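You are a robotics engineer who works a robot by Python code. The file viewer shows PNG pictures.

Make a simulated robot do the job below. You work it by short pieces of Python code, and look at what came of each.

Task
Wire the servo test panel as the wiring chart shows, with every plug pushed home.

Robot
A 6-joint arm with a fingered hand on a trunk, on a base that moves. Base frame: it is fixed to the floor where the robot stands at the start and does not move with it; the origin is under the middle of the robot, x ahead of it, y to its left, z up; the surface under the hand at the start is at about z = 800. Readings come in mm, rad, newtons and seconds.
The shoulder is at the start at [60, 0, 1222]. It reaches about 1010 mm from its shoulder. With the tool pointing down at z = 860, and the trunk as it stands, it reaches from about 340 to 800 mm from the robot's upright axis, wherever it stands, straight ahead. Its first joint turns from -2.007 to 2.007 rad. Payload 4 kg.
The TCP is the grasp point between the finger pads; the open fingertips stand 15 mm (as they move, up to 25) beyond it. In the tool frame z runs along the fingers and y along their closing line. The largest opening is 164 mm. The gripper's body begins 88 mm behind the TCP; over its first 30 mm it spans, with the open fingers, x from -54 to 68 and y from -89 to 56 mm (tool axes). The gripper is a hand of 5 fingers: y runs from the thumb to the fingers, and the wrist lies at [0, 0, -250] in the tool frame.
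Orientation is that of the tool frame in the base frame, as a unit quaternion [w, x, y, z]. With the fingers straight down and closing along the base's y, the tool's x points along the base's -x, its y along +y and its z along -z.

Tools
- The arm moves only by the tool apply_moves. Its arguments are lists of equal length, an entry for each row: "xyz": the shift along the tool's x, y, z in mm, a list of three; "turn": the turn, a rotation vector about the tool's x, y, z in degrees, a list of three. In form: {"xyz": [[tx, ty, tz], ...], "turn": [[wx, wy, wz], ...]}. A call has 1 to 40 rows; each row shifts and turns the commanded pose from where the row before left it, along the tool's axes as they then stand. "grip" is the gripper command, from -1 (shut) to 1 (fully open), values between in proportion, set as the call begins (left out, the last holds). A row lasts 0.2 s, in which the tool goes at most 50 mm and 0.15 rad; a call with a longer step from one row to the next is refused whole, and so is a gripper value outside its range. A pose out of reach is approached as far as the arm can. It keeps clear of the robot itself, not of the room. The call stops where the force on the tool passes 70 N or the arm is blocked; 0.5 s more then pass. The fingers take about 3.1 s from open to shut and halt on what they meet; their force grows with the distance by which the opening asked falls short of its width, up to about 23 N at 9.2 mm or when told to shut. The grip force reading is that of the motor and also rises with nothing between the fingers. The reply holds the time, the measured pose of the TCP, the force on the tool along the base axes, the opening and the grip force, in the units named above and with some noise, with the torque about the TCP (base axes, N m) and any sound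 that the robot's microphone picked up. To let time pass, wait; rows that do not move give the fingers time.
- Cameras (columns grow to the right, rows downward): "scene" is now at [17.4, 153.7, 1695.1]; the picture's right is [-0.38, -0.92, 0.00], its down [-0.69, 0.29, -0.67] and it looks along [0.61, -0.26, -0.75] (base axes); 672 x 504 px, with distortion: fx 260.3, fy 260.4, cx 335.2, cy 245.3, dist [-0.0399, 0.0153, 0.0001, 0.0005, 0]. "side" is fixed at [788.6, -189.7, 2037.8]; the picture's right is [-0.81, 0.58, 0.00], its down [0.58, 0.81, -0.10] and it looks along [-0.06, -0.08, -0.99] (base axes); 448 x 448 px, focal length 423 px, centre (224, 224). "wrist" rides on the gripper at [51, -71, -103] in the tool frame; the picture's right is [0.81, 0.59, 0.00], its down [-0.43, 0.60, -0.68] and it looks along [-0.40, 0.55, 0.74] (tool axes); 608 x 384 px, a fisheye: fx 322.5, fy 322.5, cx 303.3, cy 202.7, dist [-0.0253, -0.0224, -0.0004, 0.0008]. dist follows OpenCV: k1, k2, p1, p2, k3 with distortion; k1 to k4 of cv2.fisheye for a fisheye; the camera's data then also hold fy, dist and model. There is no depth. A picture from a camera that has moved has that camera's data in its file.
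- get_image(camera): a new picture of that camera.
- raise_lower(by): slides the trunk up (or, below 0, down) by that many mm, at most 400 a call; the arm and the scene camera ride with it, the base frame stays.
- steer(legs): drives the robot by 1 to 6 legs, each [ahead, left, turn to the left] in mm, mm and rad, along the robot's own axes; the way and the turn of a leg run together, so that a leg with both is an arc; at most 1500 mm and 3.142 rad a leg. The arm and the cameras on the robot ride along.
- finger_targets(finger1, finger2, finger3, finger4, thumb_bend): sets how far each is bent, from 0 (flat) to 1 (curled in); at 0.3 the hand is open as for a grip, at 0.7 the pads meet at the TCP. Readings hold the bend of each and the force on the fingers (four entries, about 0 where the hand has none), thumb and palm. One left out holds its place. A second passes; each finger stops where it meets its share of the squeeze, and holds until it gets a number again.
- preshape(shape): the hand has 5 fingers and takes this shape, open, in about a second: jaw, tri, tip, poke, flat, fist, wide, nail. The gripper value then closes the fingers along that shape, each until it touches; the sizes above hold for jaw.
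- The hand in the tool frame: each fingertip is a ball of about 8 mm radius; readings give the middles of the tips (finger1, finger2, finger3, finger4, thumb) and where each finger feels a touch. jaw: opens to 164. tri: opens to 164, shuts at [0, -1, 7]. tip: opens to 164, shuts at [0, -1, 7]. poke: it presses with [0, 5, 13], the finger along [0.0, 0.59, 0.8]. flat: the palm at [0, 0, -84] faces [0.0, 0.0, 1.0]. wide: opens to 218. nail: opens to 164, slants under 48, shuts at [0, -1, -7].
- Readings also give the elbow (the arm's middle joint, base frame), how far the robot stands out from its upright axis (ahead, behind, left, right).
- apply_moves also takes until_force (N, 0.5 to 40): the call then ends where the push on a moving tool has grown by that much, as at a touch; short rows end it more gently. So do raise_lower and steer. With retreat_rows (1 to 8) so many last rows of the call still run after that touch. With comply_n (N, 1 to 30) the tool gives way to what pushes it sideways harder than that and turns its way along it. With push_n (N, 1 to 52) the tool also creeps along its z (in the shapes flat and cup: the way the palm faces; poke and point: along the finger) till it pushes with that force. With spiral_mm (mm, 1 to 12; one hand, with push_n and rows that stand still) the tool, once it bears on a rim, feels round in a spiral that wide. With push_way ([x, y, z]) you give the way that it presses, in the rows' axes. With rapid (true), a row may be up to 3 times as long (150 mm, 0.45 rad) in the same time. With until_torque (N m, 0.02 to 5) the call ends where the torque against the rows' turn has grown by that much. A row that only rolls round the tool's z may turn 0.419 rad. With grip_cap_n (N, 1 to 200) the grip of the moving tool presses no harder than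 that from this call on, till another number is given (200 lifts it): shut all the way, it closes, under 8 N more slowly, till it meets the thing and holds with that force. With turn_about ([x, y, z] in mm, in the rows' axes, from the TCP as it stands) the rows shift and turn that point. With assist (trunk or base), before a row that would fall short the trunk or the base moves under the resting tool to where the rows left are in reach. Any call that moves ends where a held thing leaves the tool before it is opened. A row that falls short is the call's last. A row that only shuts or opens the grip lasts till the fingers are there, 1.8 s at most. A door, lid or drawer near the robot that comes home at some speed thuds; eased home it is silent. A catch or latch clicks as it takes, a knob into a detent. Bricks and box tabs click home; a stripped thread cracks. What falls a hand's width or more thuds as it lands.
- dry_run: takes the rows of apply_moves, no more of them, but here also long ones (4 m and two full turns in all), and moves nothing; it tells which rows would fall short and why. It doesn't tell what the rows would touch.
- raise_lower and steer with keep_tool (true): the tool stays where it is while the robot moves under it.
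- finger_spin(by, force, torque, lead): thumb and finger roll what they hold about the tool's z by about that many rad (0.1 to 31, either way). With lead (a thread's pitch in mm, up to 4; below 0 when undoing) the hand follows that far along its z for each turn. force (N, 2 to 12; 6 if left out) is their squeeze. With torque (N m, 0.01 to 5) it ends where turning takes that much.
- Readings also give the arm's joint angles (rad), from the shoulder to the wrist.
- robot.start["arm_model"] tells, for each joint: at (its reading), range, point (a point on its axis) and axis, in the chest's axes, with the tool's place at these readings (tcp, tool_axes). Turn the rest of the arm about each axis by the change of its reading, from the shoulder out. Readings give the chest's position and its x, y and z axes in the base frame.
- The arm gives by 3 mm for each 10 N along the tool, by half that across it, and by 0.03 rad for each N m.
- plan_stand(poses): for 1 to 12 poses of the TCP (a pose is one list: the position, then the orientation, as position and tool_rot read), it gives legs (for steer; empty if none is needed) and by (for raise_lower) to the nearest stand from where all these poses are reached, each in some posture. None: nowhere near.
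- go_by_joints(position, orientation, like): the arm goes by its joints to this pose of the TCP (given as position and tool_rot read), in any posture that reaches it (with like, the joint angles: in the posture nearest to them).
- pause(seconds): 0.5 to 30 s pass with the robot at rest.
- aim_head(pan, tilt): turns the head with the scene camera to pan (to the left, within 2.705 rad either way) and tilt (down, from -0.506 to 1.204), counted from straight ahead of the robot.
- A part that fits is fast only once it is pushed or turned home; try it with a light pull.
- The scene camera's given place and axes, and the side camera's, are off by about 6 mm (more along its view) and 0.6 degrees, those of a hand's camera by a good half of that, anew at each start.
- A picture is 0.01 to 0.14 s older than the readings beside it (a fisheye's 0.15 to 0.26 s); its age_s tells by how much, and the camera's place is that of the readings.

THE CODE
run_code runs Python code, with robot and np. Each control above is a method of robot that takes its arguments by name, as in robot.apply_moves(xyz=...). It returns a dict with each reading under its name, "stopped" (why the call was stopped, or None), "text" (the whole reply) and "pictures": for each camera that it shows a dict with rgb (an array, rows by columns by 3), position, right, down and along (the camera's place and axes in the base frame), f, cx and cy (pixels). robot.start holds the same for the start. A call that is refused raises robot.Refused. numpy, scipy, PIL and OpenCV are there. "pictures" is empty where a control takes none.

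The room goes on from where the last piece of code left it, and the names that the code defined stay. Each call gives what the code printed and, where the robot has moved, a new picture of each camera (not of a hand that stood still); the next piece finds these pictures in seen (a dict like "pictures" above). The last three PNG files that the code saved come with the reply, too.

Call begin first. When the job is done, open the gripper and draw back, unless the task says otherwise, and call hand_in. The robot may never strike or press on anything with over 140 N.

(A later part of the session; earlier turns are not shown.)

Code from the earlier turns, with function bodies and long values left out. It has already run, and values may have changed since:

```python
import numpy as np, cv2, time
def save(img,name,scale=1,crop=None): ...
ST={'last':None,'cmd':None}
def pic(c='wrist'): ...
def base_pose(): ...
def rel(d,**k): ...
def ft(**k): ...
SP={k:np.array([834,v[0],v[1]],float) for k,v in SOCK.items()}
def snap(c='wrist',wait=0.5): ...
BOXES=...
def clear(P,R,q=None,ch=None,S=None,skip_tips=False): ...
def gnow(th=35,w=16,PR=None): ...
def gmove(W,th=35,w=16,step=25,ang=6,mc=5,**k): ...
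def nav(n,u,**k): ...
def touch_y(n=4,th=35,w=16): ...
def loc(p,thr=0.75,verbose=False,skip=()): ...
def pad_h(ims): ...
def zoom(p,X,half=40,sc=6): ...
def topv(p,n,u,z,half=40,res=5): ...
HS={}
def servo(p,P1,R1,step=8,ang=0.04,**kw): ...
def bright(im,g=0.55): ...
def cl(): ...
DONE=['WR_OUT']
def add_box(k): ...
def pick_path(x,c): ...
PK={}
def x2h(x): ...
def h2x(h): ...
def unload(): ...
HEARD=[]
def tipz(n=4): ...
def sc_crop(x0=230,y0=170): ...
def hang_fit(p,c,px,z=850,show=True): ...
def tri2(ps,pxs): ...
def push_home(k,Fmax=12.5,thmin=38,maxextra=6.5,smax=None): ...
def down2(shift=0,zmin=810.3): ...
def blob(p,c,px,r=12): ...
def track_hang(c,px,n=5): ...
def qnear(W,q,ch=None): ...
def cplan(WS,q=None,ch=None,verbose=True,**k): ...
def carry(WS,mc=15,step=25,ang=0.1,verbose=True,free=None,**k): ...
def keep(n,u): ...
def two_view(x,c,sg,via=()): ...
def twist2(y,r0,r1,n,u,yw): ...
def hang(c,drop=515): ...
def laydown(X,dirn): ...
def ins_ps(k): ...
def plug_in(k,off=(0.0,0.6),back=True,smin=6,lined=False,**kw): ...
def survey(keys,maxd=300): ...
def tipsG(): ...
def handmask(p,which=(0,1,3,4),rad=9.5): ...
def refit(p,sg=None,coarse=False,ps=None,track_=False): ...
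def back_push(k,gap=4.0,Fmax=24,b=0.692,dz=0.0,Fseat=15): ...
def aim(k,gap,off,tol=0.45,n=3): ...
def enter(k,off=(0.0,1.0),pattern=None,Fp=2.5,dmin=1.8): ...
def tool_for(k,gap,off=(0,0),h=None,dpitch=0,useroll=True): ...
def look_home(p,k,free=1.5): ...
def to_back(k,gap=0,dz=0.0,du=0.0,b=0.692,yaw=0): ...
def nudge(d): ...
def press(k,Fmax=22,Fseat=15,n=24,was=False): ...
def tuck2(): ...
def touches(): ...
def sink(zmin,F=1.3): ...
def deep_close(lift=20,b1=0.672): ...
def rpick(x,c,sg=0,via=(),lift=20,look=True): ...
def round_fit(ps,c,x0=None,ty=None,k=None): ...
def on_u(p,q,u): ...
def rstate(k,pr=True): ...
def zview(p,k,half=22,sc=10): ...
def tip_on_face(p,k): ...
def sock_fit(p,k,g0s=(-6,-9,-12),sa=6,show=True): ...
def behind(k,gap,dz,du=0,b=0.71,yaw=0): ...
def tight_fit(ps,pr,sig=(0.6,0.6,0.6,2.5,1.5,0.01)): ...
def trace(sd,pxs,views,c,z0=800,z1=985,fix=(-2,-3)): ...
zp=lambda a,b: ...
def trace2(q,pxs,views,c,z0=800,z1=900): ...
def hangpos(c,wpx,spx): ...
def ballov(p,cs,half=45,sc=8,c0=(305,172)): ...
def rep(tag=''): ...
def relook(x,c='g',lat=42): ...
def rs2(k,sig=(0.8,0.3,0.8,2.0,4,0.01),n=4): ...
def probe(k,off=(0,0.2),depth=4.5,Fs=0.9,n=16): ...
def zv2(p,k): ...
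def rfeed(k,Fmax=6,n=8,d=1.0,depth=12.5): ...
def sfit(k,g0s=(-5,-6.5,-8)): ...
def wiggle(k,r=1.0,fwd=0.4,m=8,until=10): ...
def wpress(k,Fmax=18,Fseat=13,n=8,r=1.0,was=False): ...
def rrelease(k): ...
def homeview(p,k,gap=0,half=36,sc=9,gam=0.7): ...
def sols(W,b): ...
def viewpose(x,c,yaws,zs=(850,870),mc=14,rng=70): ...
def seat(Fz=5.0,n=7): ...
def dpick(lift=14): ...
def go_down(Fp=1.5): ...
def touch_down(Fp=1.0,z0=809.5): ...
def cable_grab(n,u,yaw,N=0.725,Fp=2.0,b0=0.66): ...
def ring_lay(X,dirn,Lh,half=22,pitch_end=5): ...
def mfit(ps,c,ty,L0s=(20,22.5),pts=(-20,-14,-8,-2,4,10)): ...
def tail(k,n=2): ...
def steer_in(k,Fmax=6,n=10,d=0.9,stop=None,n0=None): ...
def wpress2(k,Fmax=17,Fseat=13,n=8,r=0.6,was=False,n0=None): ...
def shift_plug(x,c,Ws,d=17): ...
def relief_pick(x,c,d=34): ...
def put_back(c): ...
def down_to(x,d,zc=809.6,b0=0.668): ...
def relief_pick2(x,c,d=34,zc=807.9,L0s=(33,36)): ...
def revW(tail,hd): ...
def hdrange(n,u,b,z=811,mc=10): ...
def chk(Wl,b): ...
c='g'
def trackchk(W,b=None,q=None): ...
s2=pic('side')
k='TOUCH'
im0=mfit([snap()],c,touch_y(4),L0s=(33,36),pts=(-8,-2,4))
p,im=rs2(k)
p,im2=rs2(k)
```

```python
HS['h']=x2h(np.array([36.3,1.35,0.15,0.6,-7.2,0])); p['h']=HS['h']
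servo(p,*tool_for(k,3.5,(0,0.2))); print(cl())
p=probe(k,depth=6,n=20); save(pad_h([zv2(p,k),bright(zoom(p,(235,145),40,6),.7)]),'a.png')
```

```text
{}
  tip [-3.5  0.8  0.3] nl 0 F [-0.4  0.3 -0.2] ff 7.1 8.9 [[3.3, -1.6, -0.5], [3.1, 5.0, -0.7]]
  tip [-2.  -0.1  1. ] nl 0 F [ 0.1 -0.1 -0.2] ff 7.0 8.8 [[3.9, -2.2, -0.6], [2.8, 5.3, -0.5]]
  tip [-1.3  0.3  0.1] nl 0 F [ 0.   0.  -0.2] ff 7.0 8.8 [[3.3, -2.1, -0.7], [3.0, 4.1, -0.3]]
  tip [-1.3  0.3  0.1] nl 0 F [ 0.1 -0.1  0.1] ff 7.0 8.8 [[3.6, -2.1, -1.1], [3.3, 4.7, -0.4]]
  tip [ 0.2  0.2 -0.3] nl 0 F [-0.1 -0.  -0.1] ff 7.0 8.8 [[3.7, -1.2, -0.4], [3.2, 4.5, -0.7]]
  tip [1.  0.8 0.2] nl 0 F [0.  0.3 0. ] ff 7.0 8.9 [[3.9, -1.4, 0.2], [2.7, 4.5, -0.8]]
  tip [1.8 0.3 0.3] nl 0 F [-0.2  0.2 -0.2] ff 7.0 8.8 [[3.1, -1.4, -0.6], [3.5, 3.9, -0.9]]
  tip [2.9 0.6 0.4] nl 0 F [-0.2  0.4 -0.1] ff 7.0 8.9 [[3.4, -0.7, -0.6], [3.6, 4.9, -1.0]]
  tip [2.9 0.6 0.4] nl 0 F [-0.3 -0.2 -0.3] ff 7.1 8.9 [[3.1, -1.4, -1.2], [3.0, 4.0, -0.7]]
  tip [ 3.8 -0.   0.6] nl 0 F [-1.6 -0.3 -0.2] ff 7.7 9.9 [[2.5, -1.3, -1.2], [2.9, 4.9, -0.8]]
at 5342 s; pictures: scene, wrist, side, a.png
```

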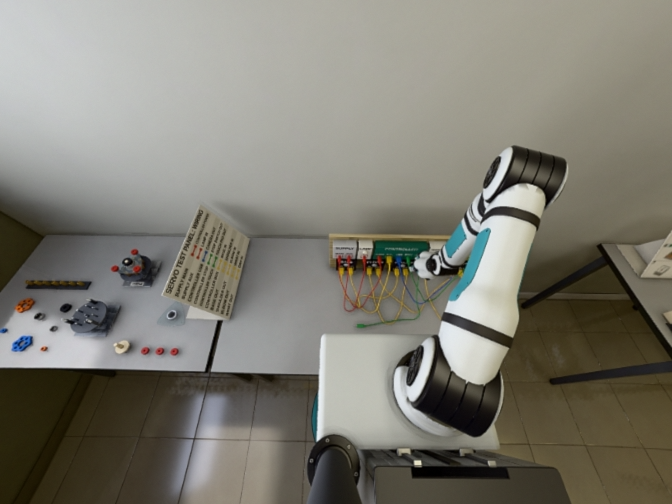

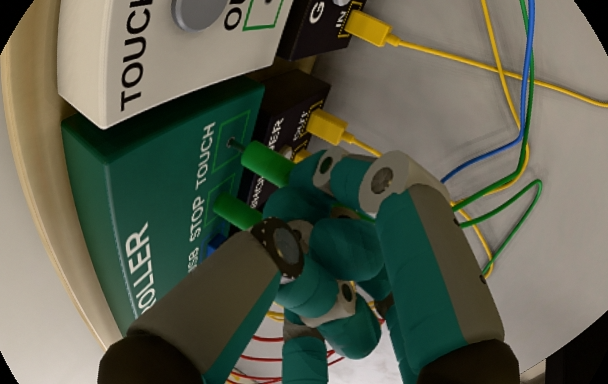

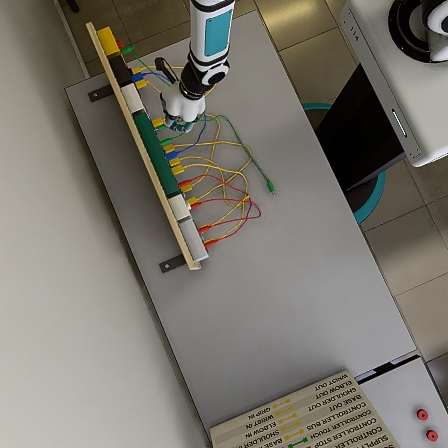

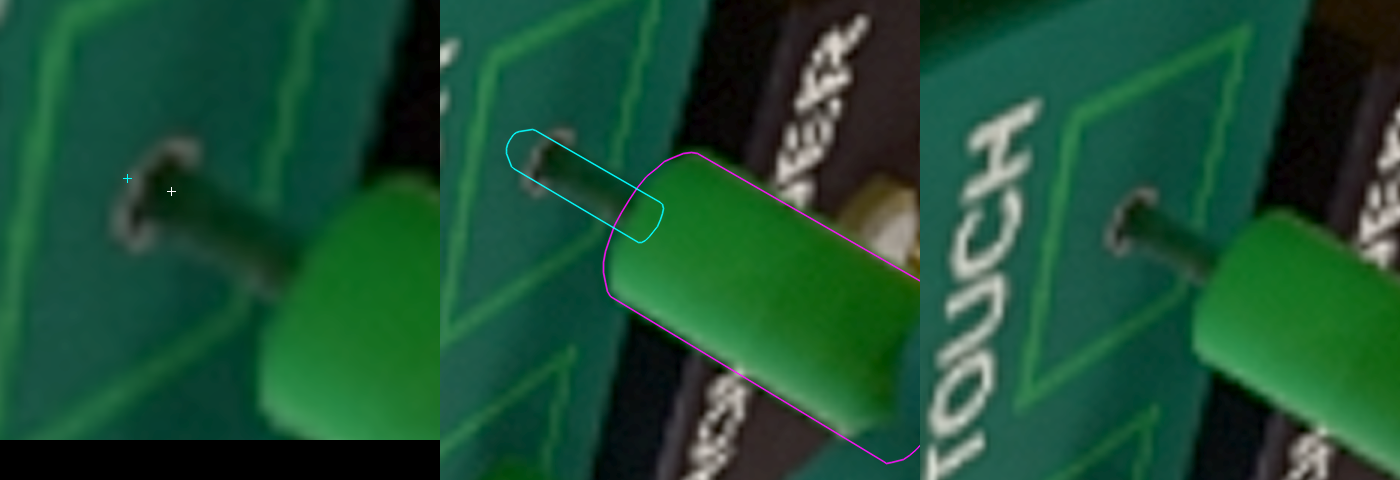

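```python
N0=len(HEARD); p=steer_in(k,Fmax=5.5,n0=N0,n=12); x_,im=sfit(k,g0s=(-5,-7,-9)); save(pad_h([im,bright(zoom(p,(245,145),50,5),.8)]),'a.png')
```

```text
tail [-44.6   0.5  -0.3] F [-0.7  0.3 -0.2] ff 7.6 0.2 9.9 {'pSTOP': 21.8} 
  tail [-43.9   0.3  -0. ] F [-1.8  0.   0.1] ff 8.0 0.0 10.2 {'pSTOP': 21.5} 
  tail [-42.8   0.7   0.1] F [-2.6  0.2 -0.1] ff 7.8 0.0 10.9 {'pSTOP': 21.0} 
  tail [-42.5   0.6  -0.2] F [-3.4  0.6  0.2] ff 7.9 0.0 11.5 {'pSTOP': 21.4} 
  tail [-41.3   0.1   0.2] F [-2.4  0.  -0.1] ff 7.5 0.1 10.1 {'pSTOP': 20.0} 
  tail [-40.9   0.5  -0.8] F [-2.8  0.2  0. ] ff 7.6 0.0 10.8 {'pSTOP': 19.0} 
  tail [-39.7  -0.1  -0.3] F [-3.2  0.9 -0.2] ff 7.6 0.0 11.0 {'pSTOP': 19.2} 
  tail [-38.9   0.1  -0.2] F [-4.9  0.6  0.2] ff 8.1 0.1 12.4 {'pSTOP': 19.2} 
  tail [-39.8  -0.2   0.1] F [-4.5  0.4  0.3] ff 8.2 0.1 11.0 {'pSTOP': 19.2} 
  tail [-39.7   0.2  -1.1] F [-4.7  0.6  0.2] ff 8.3 0.0 12.1 {'pSTOP': 18.5} 
  tail [-38.9   0.7  -0.7] F [-5.3  0.1  0.1] ff 8.4 0.1 12.4 {'pSTOP': 18.0} 
  tail [-38.3   1.3  -0.1] F [-5.9  1.  -0. ] ff 8.1 0.1 12.0 {'pSTOP': 17.9} 
TOUCH gap 5.7 off [0.1 0.3] yaw 1.1 pitch 2.1 e 0.22
   G [-40.43  -1.12   2.  ] nl 0
at 5366 s; pictures: scene, wrist, side, a.png
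```

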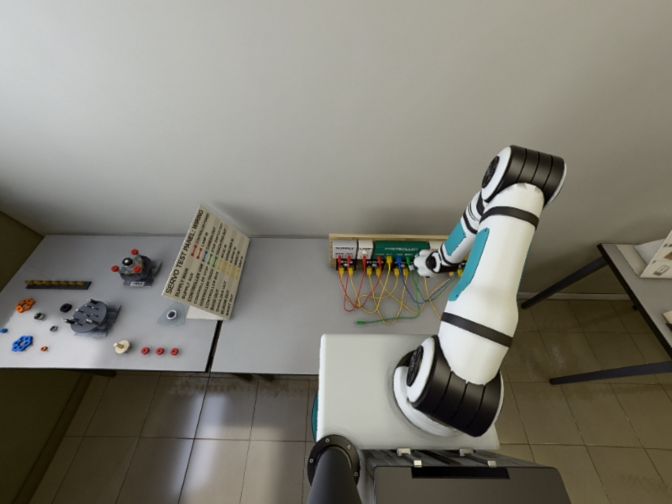

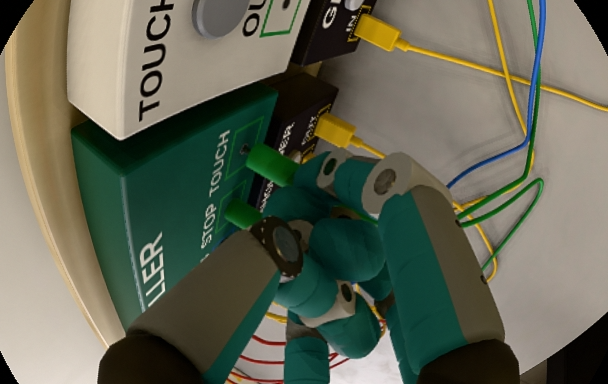

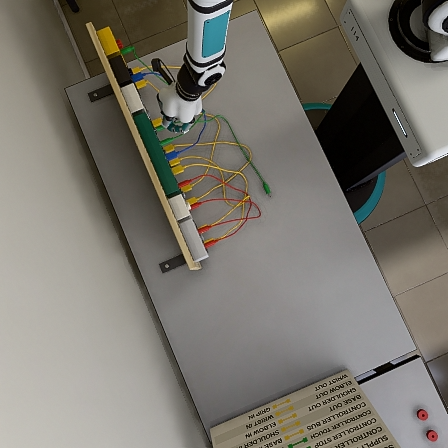

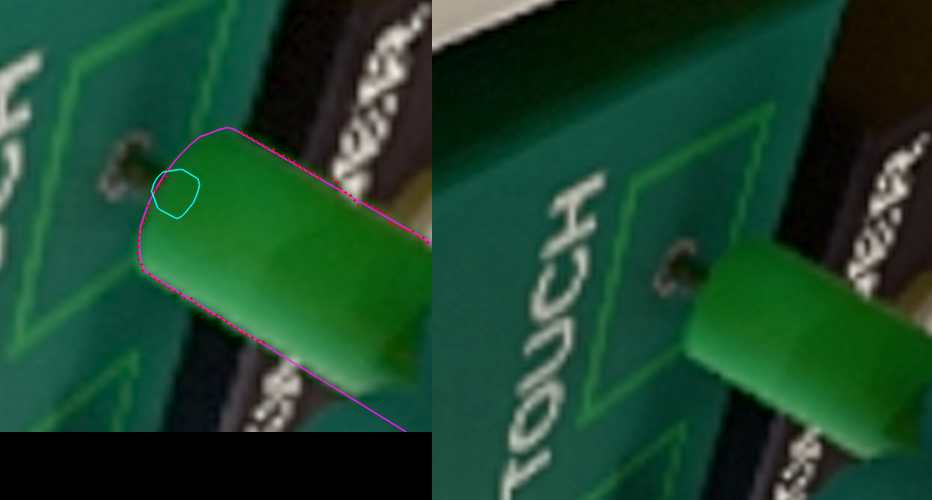

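```python
s=wpress2(k,n=10,n0=N0,Fseat=12.5); print(s,HEARD[N0:])
x_,im=sfit(k,g0s=(-0.5,-2,-5)); save(im,'a.png')
```

```text
G [-39.5  -2.7   3.2] tail [-37.7   0.3   0.7] F [-6.   1.2  0.5] ff 7.7 0.1 12.6 {'pSTOP': 18.2}  
  G [-38.1  -1.    2.5] tail [-36.    1.8  -1. ] F [-7.8  0.7  1.1] ff 9.0 0.1 12.7 {'mods': 23.8, 'pSTOP': 16.3}  
  G [-36.7  -1.4   2.6] tail [-35.3   1.9  -0.8] F [-9.7  1.1  1.3] ff 10.0 0.0 12.8 {'mods': 22.4, 'pSTOP': 15.7}  
  G [-36.5  -0.6   3. ] tail [-33.8   1.7  -0.2] F [-11.9  -1.1   2.6] ff 12.8 0.1 13.0 {'mods': 22.2, 'pSTOP': 15.0}  
   [5384.1] heard: snap
  G [-29.6  -0.5   5.7] tail None F [-1.6  2.8  1.2] ff 0.0 0.0 0.1 {'mods': 15.5, 'pSTOP': 13.3} * stopped in row 7: the held thing left the tool; the commanded pose is now the measured one
True [(5384.1, 'heard: snap')]
TOUCH gap 0.2 off [0.1 0.2] yaw 7.4 pitch 4.5 e 0.24
   G [-29.83  -0.69   5.46] nl 0
at 5386 s; pictures: scene, wrist, side, a.png
```

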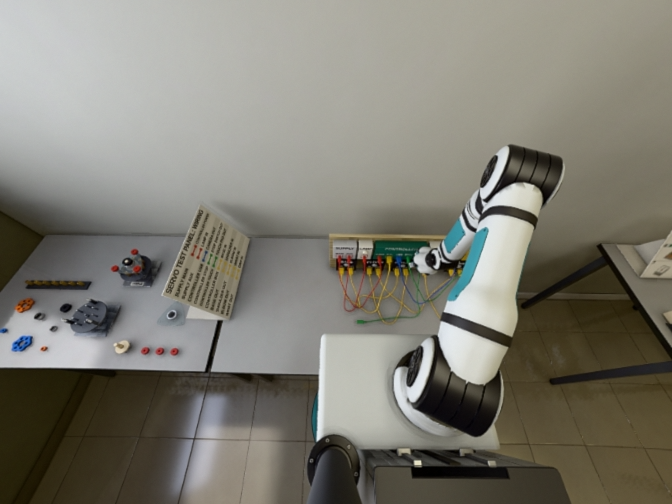

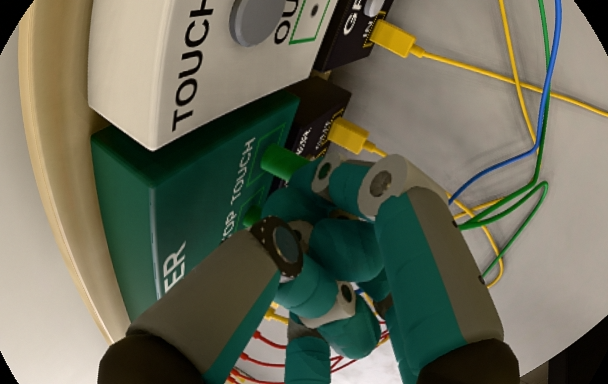

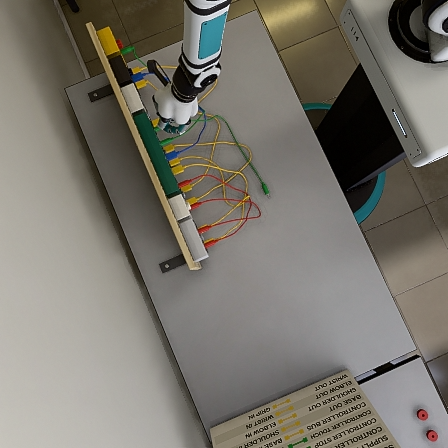

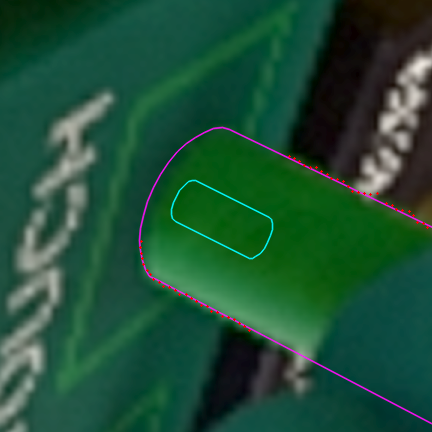

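```python
rep('now'); rel([-2,0,3],step=1); ft(finger1=0.65,finger3=0.65); rep('open'); rel([-14,0,8],step=4); p1=snap(); loc(p1,skip=DONE+[k]); i1=homeview(p1,k,gam=0.55)
rel([-30,0,6]); DONE.append(k); add_box(k); p2=snap(); loc(p2,skip=DONE); print(p1['nloc'],p2['nloc'])
ims=survey(['TOUCH','STOP','USB']); save(pad_h([i1,homeview(p2,k,gam=0.55),homeview(p2,'STOP',gam=0.55)]),'a.png')
```

```text
now b 0.74 0.71 f1 [ 0.3 -2.5  9.5] f3 [-1.9  8.2  4. ] ff 0.1 0.0 T [] F [-1.6  2.4  1. ] z 975.9
open b 0.65 0.65 f1 [  0.3 -18.   -0.8] f3 [-0.6 16.7 -0.9] ff 0.0 0.0 T [] F [ 0.1 -0.2 -0.2] z 977.9
0 0
nl 0 ['TOUCH -1.0 (p-0.5 e0.41)']
at 5394 s; pictures: scene, wrist, side, a.png
```

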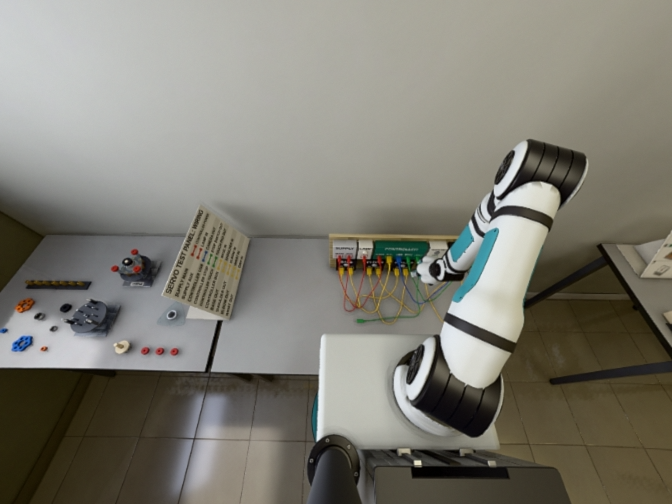

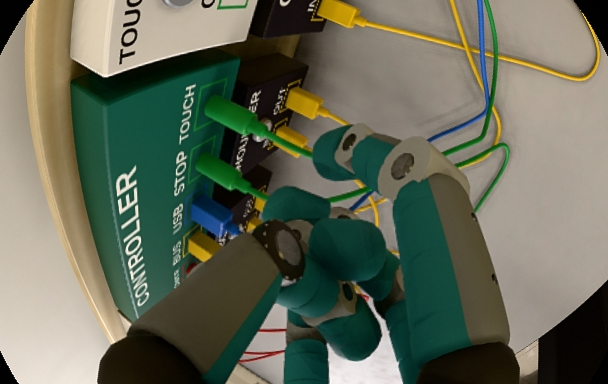

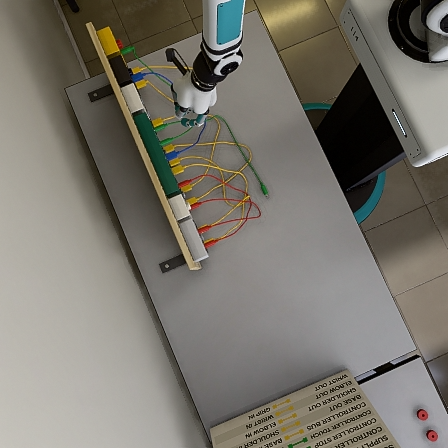

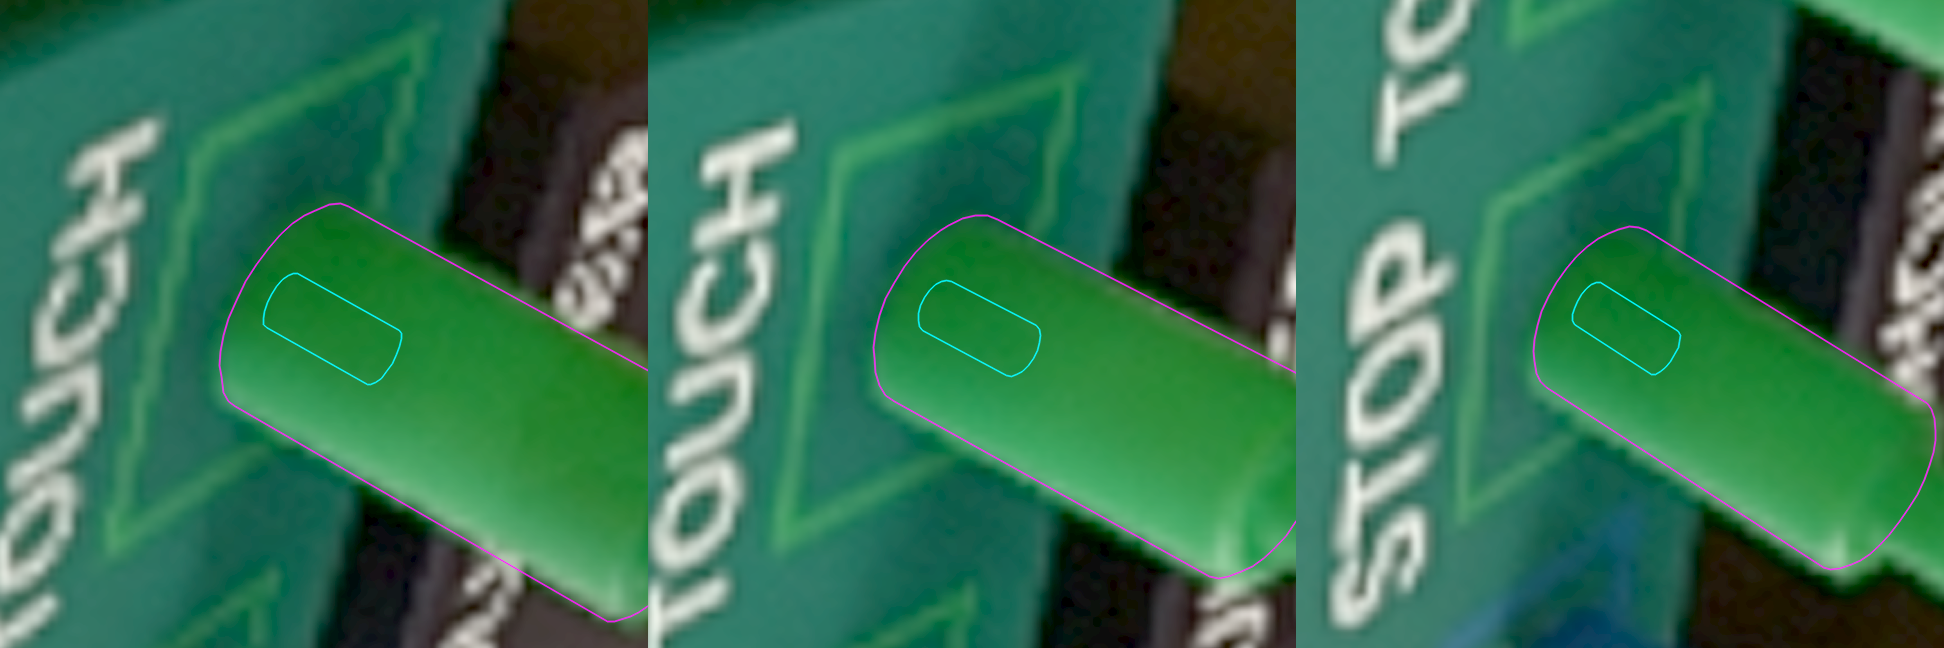

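```python
gmove([(765,-420,990,0)],step=8,mc=3)
ims=behind(k,0,-4.5); save(pad_h(ims),'a.png'); print(gnow()[:3]-SP[k])
```

```text
TOUCH gap 11.0 off [-0.   0.7] yaw 4.1 pitch 3.5 e 0.22
 b [0.7, 0.82, 0.69, 0.94, 1.0] f3 [3.08 9.43 1.31] f1 [ 2.84 -8.09  1.87] ff [6.9, 0.0, 6.2, 0.0, 0.0]
[(1, 967.2, [2.5, -2.5, 2.3]), (3, 966.8, [3.3, 3.4, 1.9])] [-2.4 -0.4  0.4]
[-37.76   0.09  -4.44]
at 5403 s; pictures: scene, wrist, side, a.png
```

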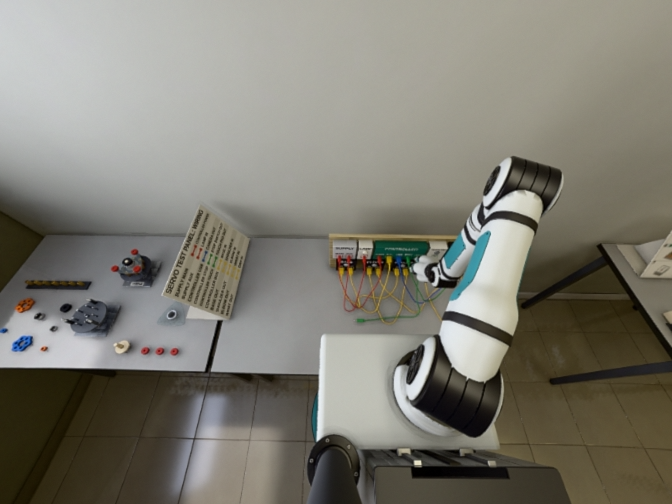

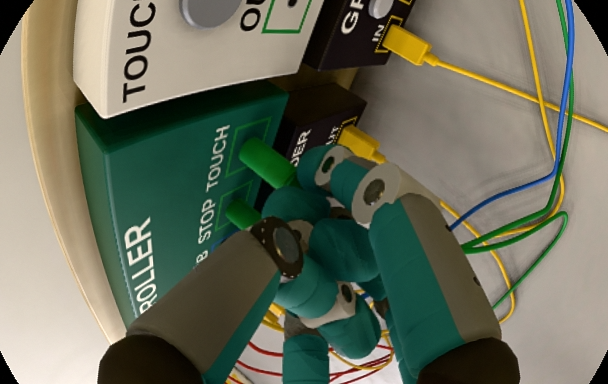

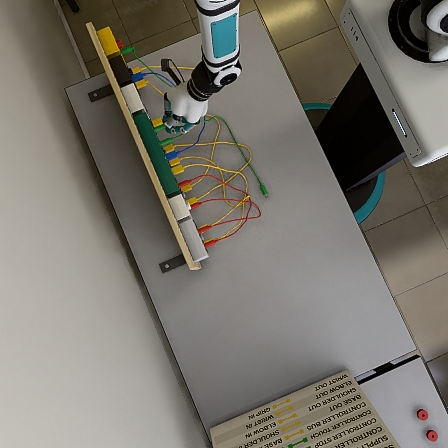

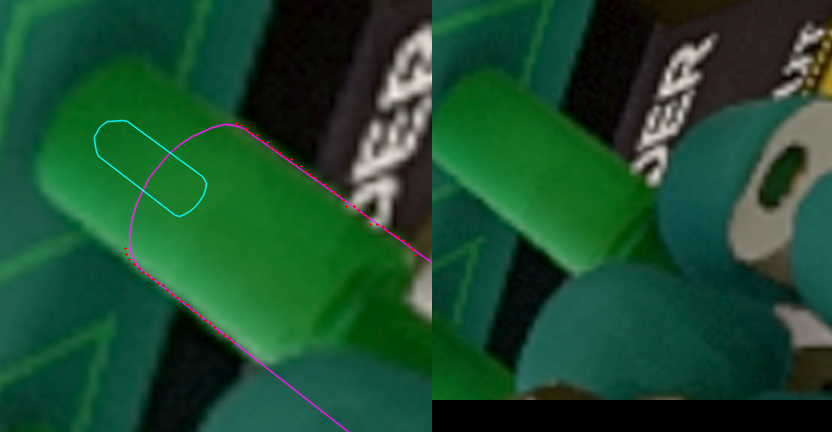

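```python
N1=len(HEARD); s=wpress(k,Fmax=15,Fseat=12,n=7,r=0.5,was=True); print(HEARD[N1:])
unload(); ft(finger1=0.65,finger3=0.65); rel([-14,0,16],step=4); rel([-30,0,14]); p2=snap(); loc(p2,skip=DONE)
ims=survey(['TOUCH','STOP','USB']); save(pad_h([homeview(p2,k,gam=0.55),homeview(p2,'STOP',gam=0.55)]),'a.png')
ps_=pic('side'); save(topv(ps_,620,-260,803,half=120,res=3),'b.png')
```

```text
G [-35.7  -0.8  -6.2] F [-2.7 -0.2 -0.1] ff 4.5 0.1 4.3  
  G [-33.7  -0.3  -5.4] F [-4.8 -0.2 -0.1] ff 5.0 0.0 4.2  
  G [-31.3  -1.7  -4.4] F [-7.4 -0.7 -0.3] ff 3.5 0.1 8.9  
  G [-30.9  -1.8  -5. ] F [-7.6 -0.4  0.3] ff 3.3 0.0 9.2  
  G [-28.2  -1.4  -5.9] F [-10.7  -3.2   0.2] ff 6.9 0.1 9.1  
[]
nl 0 ['TOUCH -1.9 (p0.3 e0.34)']
at 5431 s; pictures: scene, wrist, side, a.png, b.png
```

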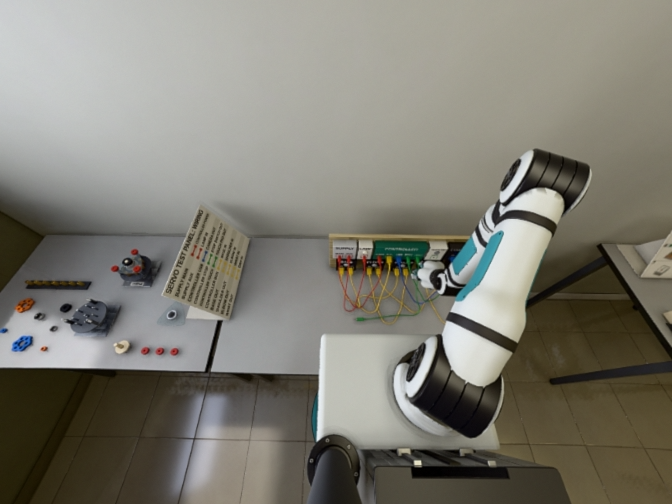

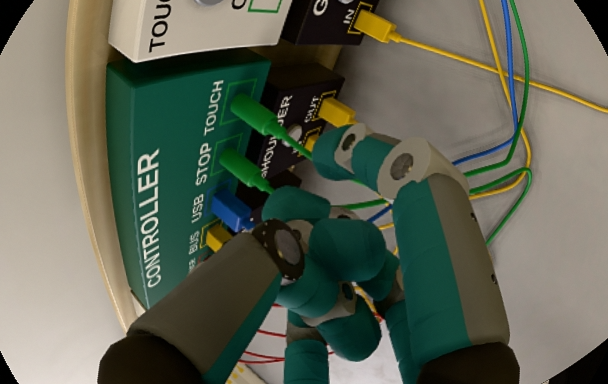

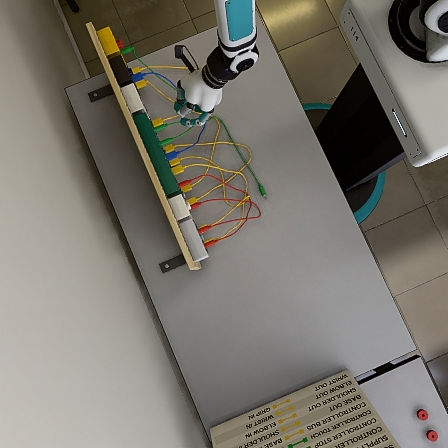

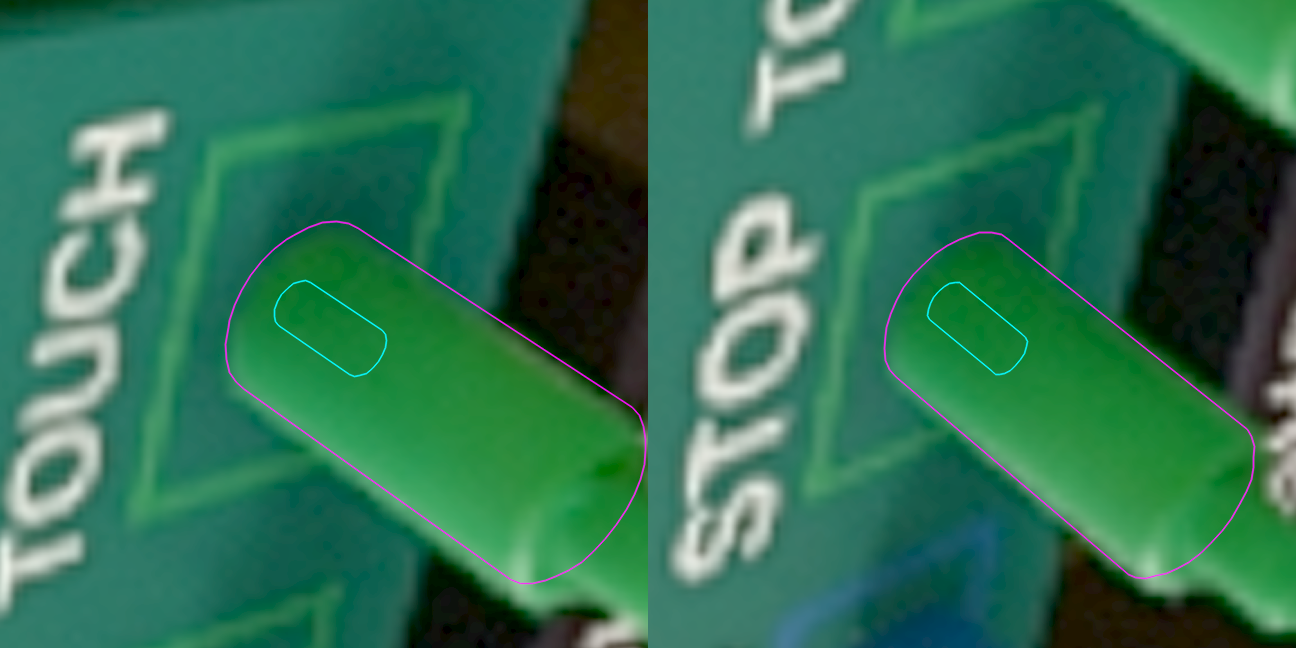

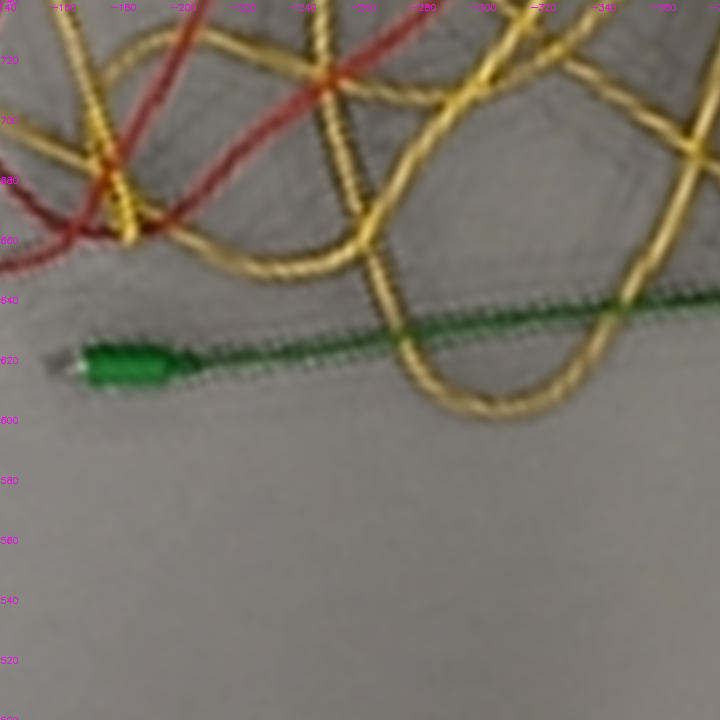

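```python
x=np.array([616,-167,90.]); 
for b in [base_pose()[0],(200,-300),(160,-330)]:
    print(b,chk(pick_path(x,c),b),trackchk([(616,-200,822,90),(590,-220,930,80),(570,-320,990,50),(620,-440,990,10),(712,-490,985,0)],b))
```

```text
[ 257.02 -261.46] [(-0.01, 'table', 112), (-0.05, 'table', 34), (0.11, 'table', 34), (0.12, 'table', 2), (0.16, 'pLAMP', 94)] (-0.06, {'table': 27.0})
(200, -300) [(0.22, 'table', 112), (0.17, 'table', 34), (0.34, 'table', 34), (0.34, 'table', 2), (0.38, 'pLAMP', 94)] (0.08, {'table': 27.0})
(160, -330) [(0.39, 'table', 112), (0.34, 'table', 34), (0.5, 'table', 34), (0.5, 'table', 2), (0.55, 'pLAMP', 94)] (0.2, {'table': 27.0})
at 5431 s; pictures: none, as the robot has not moved
```

```python
gmove([(720,-420,1040,0)]); r=nav(160,-330); print(gnow())
pp=pick_path(x,c); gmove([(580,-350,1020,40),(*pp[0][:2],940,90)]); gmove([(*pp[1][:2],870,90)],step=12)
x,im=relook(x,c); save(pad_h([im,topv(PK['p'],625,-230,803,half=80,res=4)]),'a.png')
```

```text
base (array([ 163.34, -328.42]), np.float64(0.0013120902041292015)) None
[ 627.27 -484.76 1038.93    0.22    0.07   -0.22]
plug [ 617.12 -170.66   89.82] 0.09
at 5443 s; pictures: scene, wrist, side, a.png
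```

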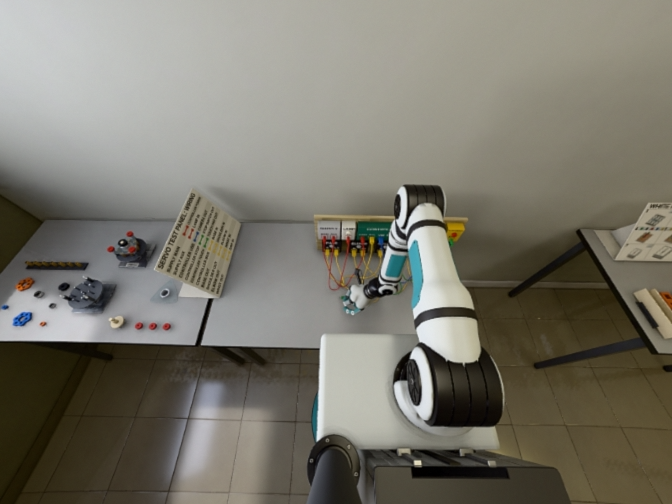

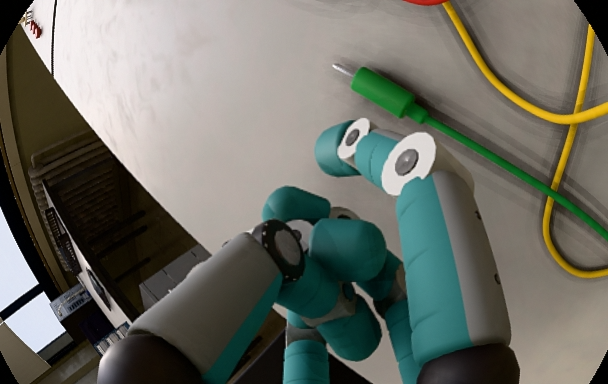

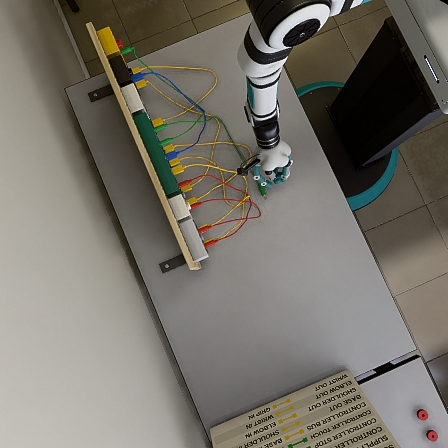

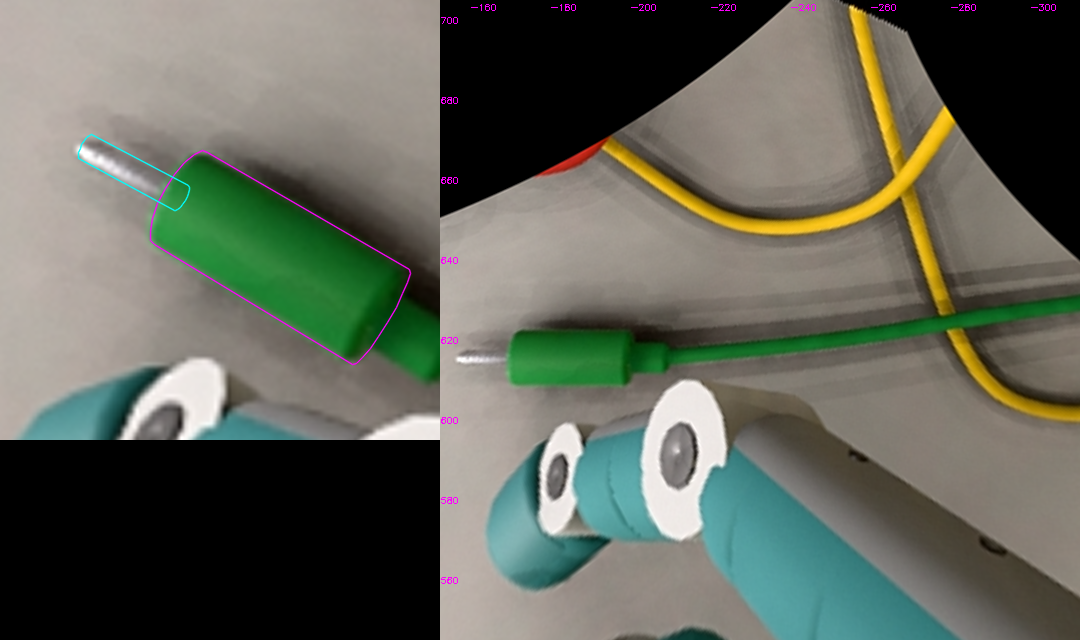

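```python
x,im=relook(x,c); ok=relief_pick2(x,c,d=33,L0s=(32,35)); print(ok)
```

```text
plug [ 617.2  -170.41   89.95] 0.09
down b 0.66 0.66 f1 [  0.4 -14.9   0.3] f3 [ 0.6 15.8 -0.6] ff 0.0 0.1 T [] F [0.  0.2 0.4] z 810.4
   off [ 0.5 -0.7]
preload b 0.66 0.66 f1 [ -1.6 -15.2   0. ] f3 [-0.4 15.  -0.6] ff 2.6 3.4 T [(1, [0.4, -13.0, -10.7]), (3, [3.0, 12.9, -9.7])] F [0.1 0.4 5.8] z 810.4
half b 0.71 0.72 f1 [ 0.8 -9.3  4.4] f3 [1.8 7.1 6. ] ff 2.8 2.8 T [(1, [6.4, -6.1, 0.1]), (3, [6.1, 4.2, 1.1])] F [ 0.4 -0.3 -0.2] z 808.6
level b 0.71 0.72 f1 [ 0.8 -9.3  4.4] f3 [1.8 7.1 6. ] ff 2.8 3.1 T [(1, [6.3, -6.7, -0.0]), (3, [5.8, 3.5, 1.1])] F [-0.2  0.1  0.4] z 807.8
closed b 0.72 0.73 f1 [ 1.6 -8.4  5.9] f3 [1.9 5.5 7.1] ff 7.6 6.4 T [(1, [4.0, -4.3, -0.5]), (3, [4.4, 1.8, -1.0])] F [ 0.2 -0.4  0.3] z 807.8
up b 0.72 0.73 f1 [ 1.6 -8.4  5.9] f3 [1.9 5.5 7.1] ff 7.5 6.6 T [(1, [3.7, -3.4, -0.8]), (3, [4.2, 2.0, -1.2])] F [-0.1  0.1  0.1] z 822.2
  fit [36.5 -0.9 -1.3  1.8 -4.2  0. ] e 0.16 n 154
  fit [36.4 -1.2 -1.   2.  -3.8  0. ] e 0.17 n 153
True
at 5467 s; pictures: scene, wrist, side, a.png
```

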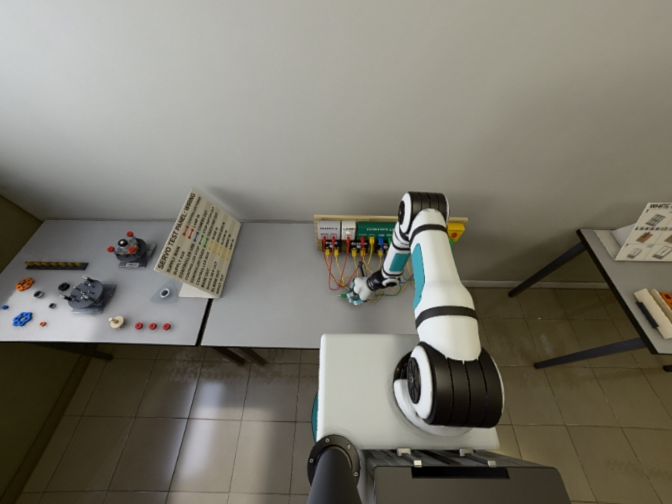

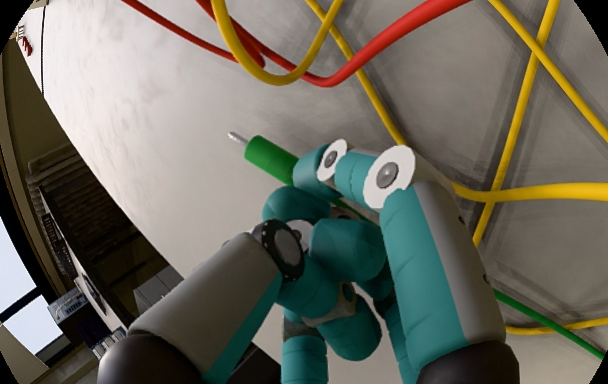

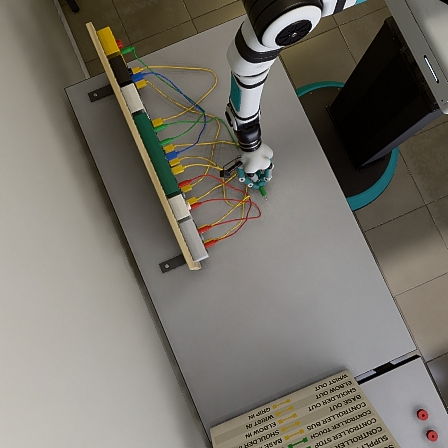

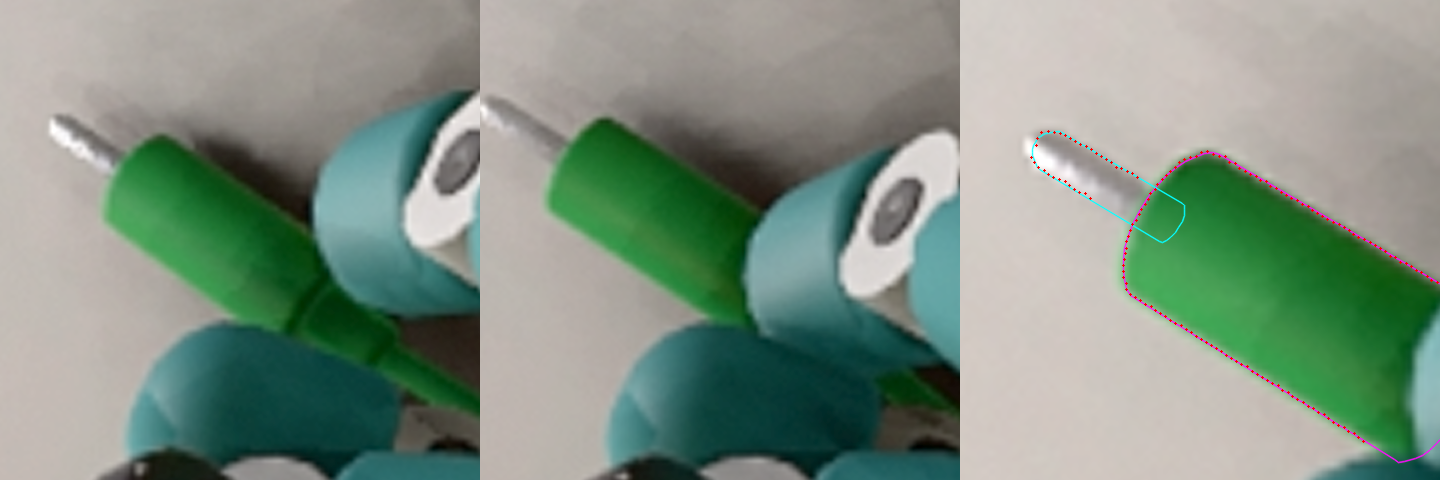

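```python
k='PAD'
gmove([(585,-212,835,88)],step=10,ang=4); rep('0')
for d in ([0,0,12],[0,0,-12],[-15,0,0],[15,0,0]): rel(d,step=25)
rep('shaken')
if min(ST['last']['finger forces'][0],ST['last']['finger forces'][2])>5:
    gmove([(575,-240,920,75),(570,-320,985,45)],step=12,ang=4); rep('1')
    gmove([(610,-430,990,12),(650,-485,990,0)],step=12,ang=4); rep('2')
```

```text
0 b 0.72 0.73 f1 [ 1.6 -8.4  5.9] f3 [1.9 5.5 7.1] ff 7.7 6.7 T [(1, [3.7, -3.9, -0.6]), (3, [4.2, 1.7, -1.7])] F [ 0.3 -0.3  0.5] z 835.8
shaken b 0.72 0.73 f1 [ 1.6 -8.4  5.9] f3 [1.9 5.5 7.1] ff 7.8 6.8 T [(1, [3.8, -3.9, -0.7]), (3, [4.8, 1.8, -0.7])] F [-0.1 -0.1 -0.2] z 835.6
1 b 0.72 0.72 f1 [ 1.6 -8.4  5.9] f3 [1.9 5.5 7.1] ff 8.0 7.4 T [(1, [2.9, -4.2, -1.5]), (3, [5.1, 1.4, -1.3])] F [ 0.2 -0.1 -0.2] z 984.2
2 b 0.72 0.72 f1 [ 1.6 -8.4  5.9] f3 [1.9 5.5 7.1] ff 8.5 7.4 T [(1, [4.4, -4.8, -0.6]), (3, [3.6, 1.8, -0.1])] F [ 0.2 -0.1 -0.5] z 987.9
at 5481 s; pictures: scene, wrist, side
```

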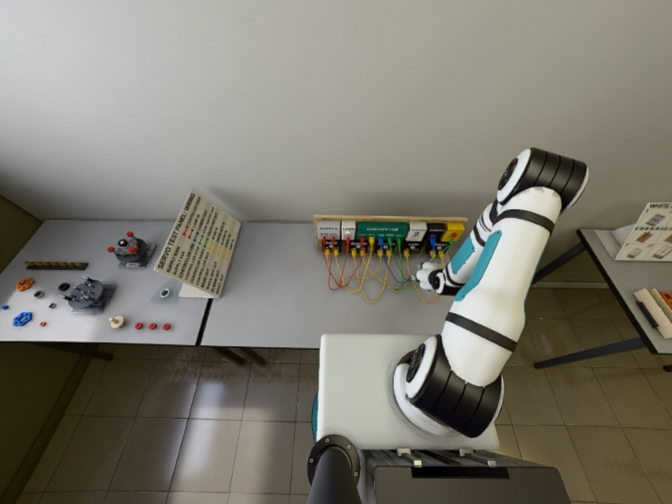

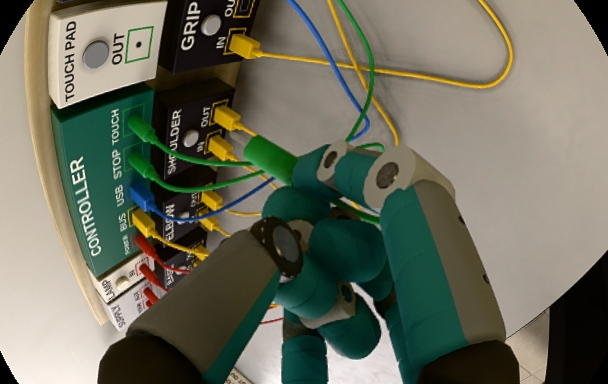

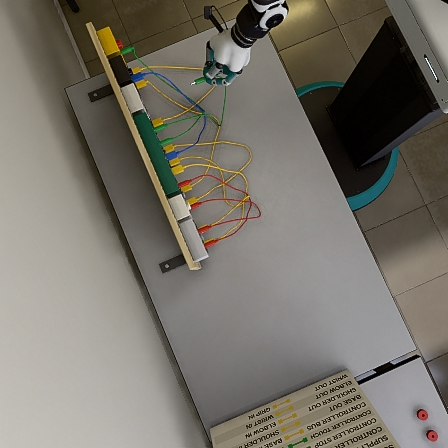

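```python
keep(255,-285); gmove([(712,-490,985,0)],step=12,ang=4); rep('3')
im0=mfit([snap()],c,touch_y(4),L0s=(33,36),pts=(-14,-8,-2)); h0=h2x(HS['h'])
p,im=rs2(k); save(pad_h([im0,im]),'a.png')
for dp in (0,-3,-6):
  for gap in (-13.7,-20):
    PR=tool_for(k,gap,dpitch=dp); print(dp,gap,gnow(PR=PR).round(1),{a:round(b,1) for a,b in clear(*PR).items() if b<30})
print(BOXES.get('kPADK'),BOXES.get('kLAMPK'))
```

```text
base (array([ 257.14, -285.98]), np.float64(-0.0016480579697770725)) None
None [ 650.6  -487.14  988.98   -0.5     0.01    0.4 ] [0.812, 1.004, 0.0, 2.335, -0.651, -0.759, -2.71]
3 b 0.72 0.72 f1 [ 1.6 -8.4  5.9] f3 [1.9 5.5 7.1] ff 8.5 7.3 T [(1, [3.7, -4.6, -0.8]), (3, [3.5, 1.2, -1.2])] F [ 0.3 -0.3 -0.2] z 984.3
  fit [36.1 -1.7  0.2  1.6 -3.6  0. ] e 0.29 n 152
  fit [36.4 -1.2 -0.4  1.1 -4.   0. ] e 0.29 n 150
touch [[3.8, -4.5, -0.3], [3.9, 1.8, -0.6]] yaw -0.7 fit [36.2 -1.5  0.1  1.3 -3.7  0. ] e 0.29 n 147 
   tip [-70.6  -1.2  17.    1.5  -3.5  -0. ] nl 2 ff [8.5, 0.2, 7.4] {}
0 -13.7 [ 793.9 -488.   970.3   -1.5    3.7   -0.1] {'mods': 27.1, 'kPADK': 16.6}
0 -20 [ 800.2 -488.   970.3   -1.5    3.7   -0.1] {'mods': 20.8, 'kPADK': 10.5}
-3 -13.7 [ 794.  -488.   967.6   -1.5    0.7   -0. ] {'mods': 27.9, 'kPADK': 18.3}
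-3 -20 [ 800.3 -488.   967.6   -1.5    0.7   -0. ] {'mods': 21.6, 'kPADK': 12.3}
-6 -13.7 [ 794.2 -488.   964.9   -1.5   -2.3    0.1] {'mods': 28.0, 'kPADK': 20.1}
-6 -20 [ 800.5 -488.   964.9   -1.5   -2.3    0.1] {'mods': 21.7, 'kPADK': 14.3}
([821, -500, 998], [833, -480, 1018]) ([821, -207, 998], [833, -187, 1018])
at 5489 s; pictures: scene, wrist, side, a.png
```

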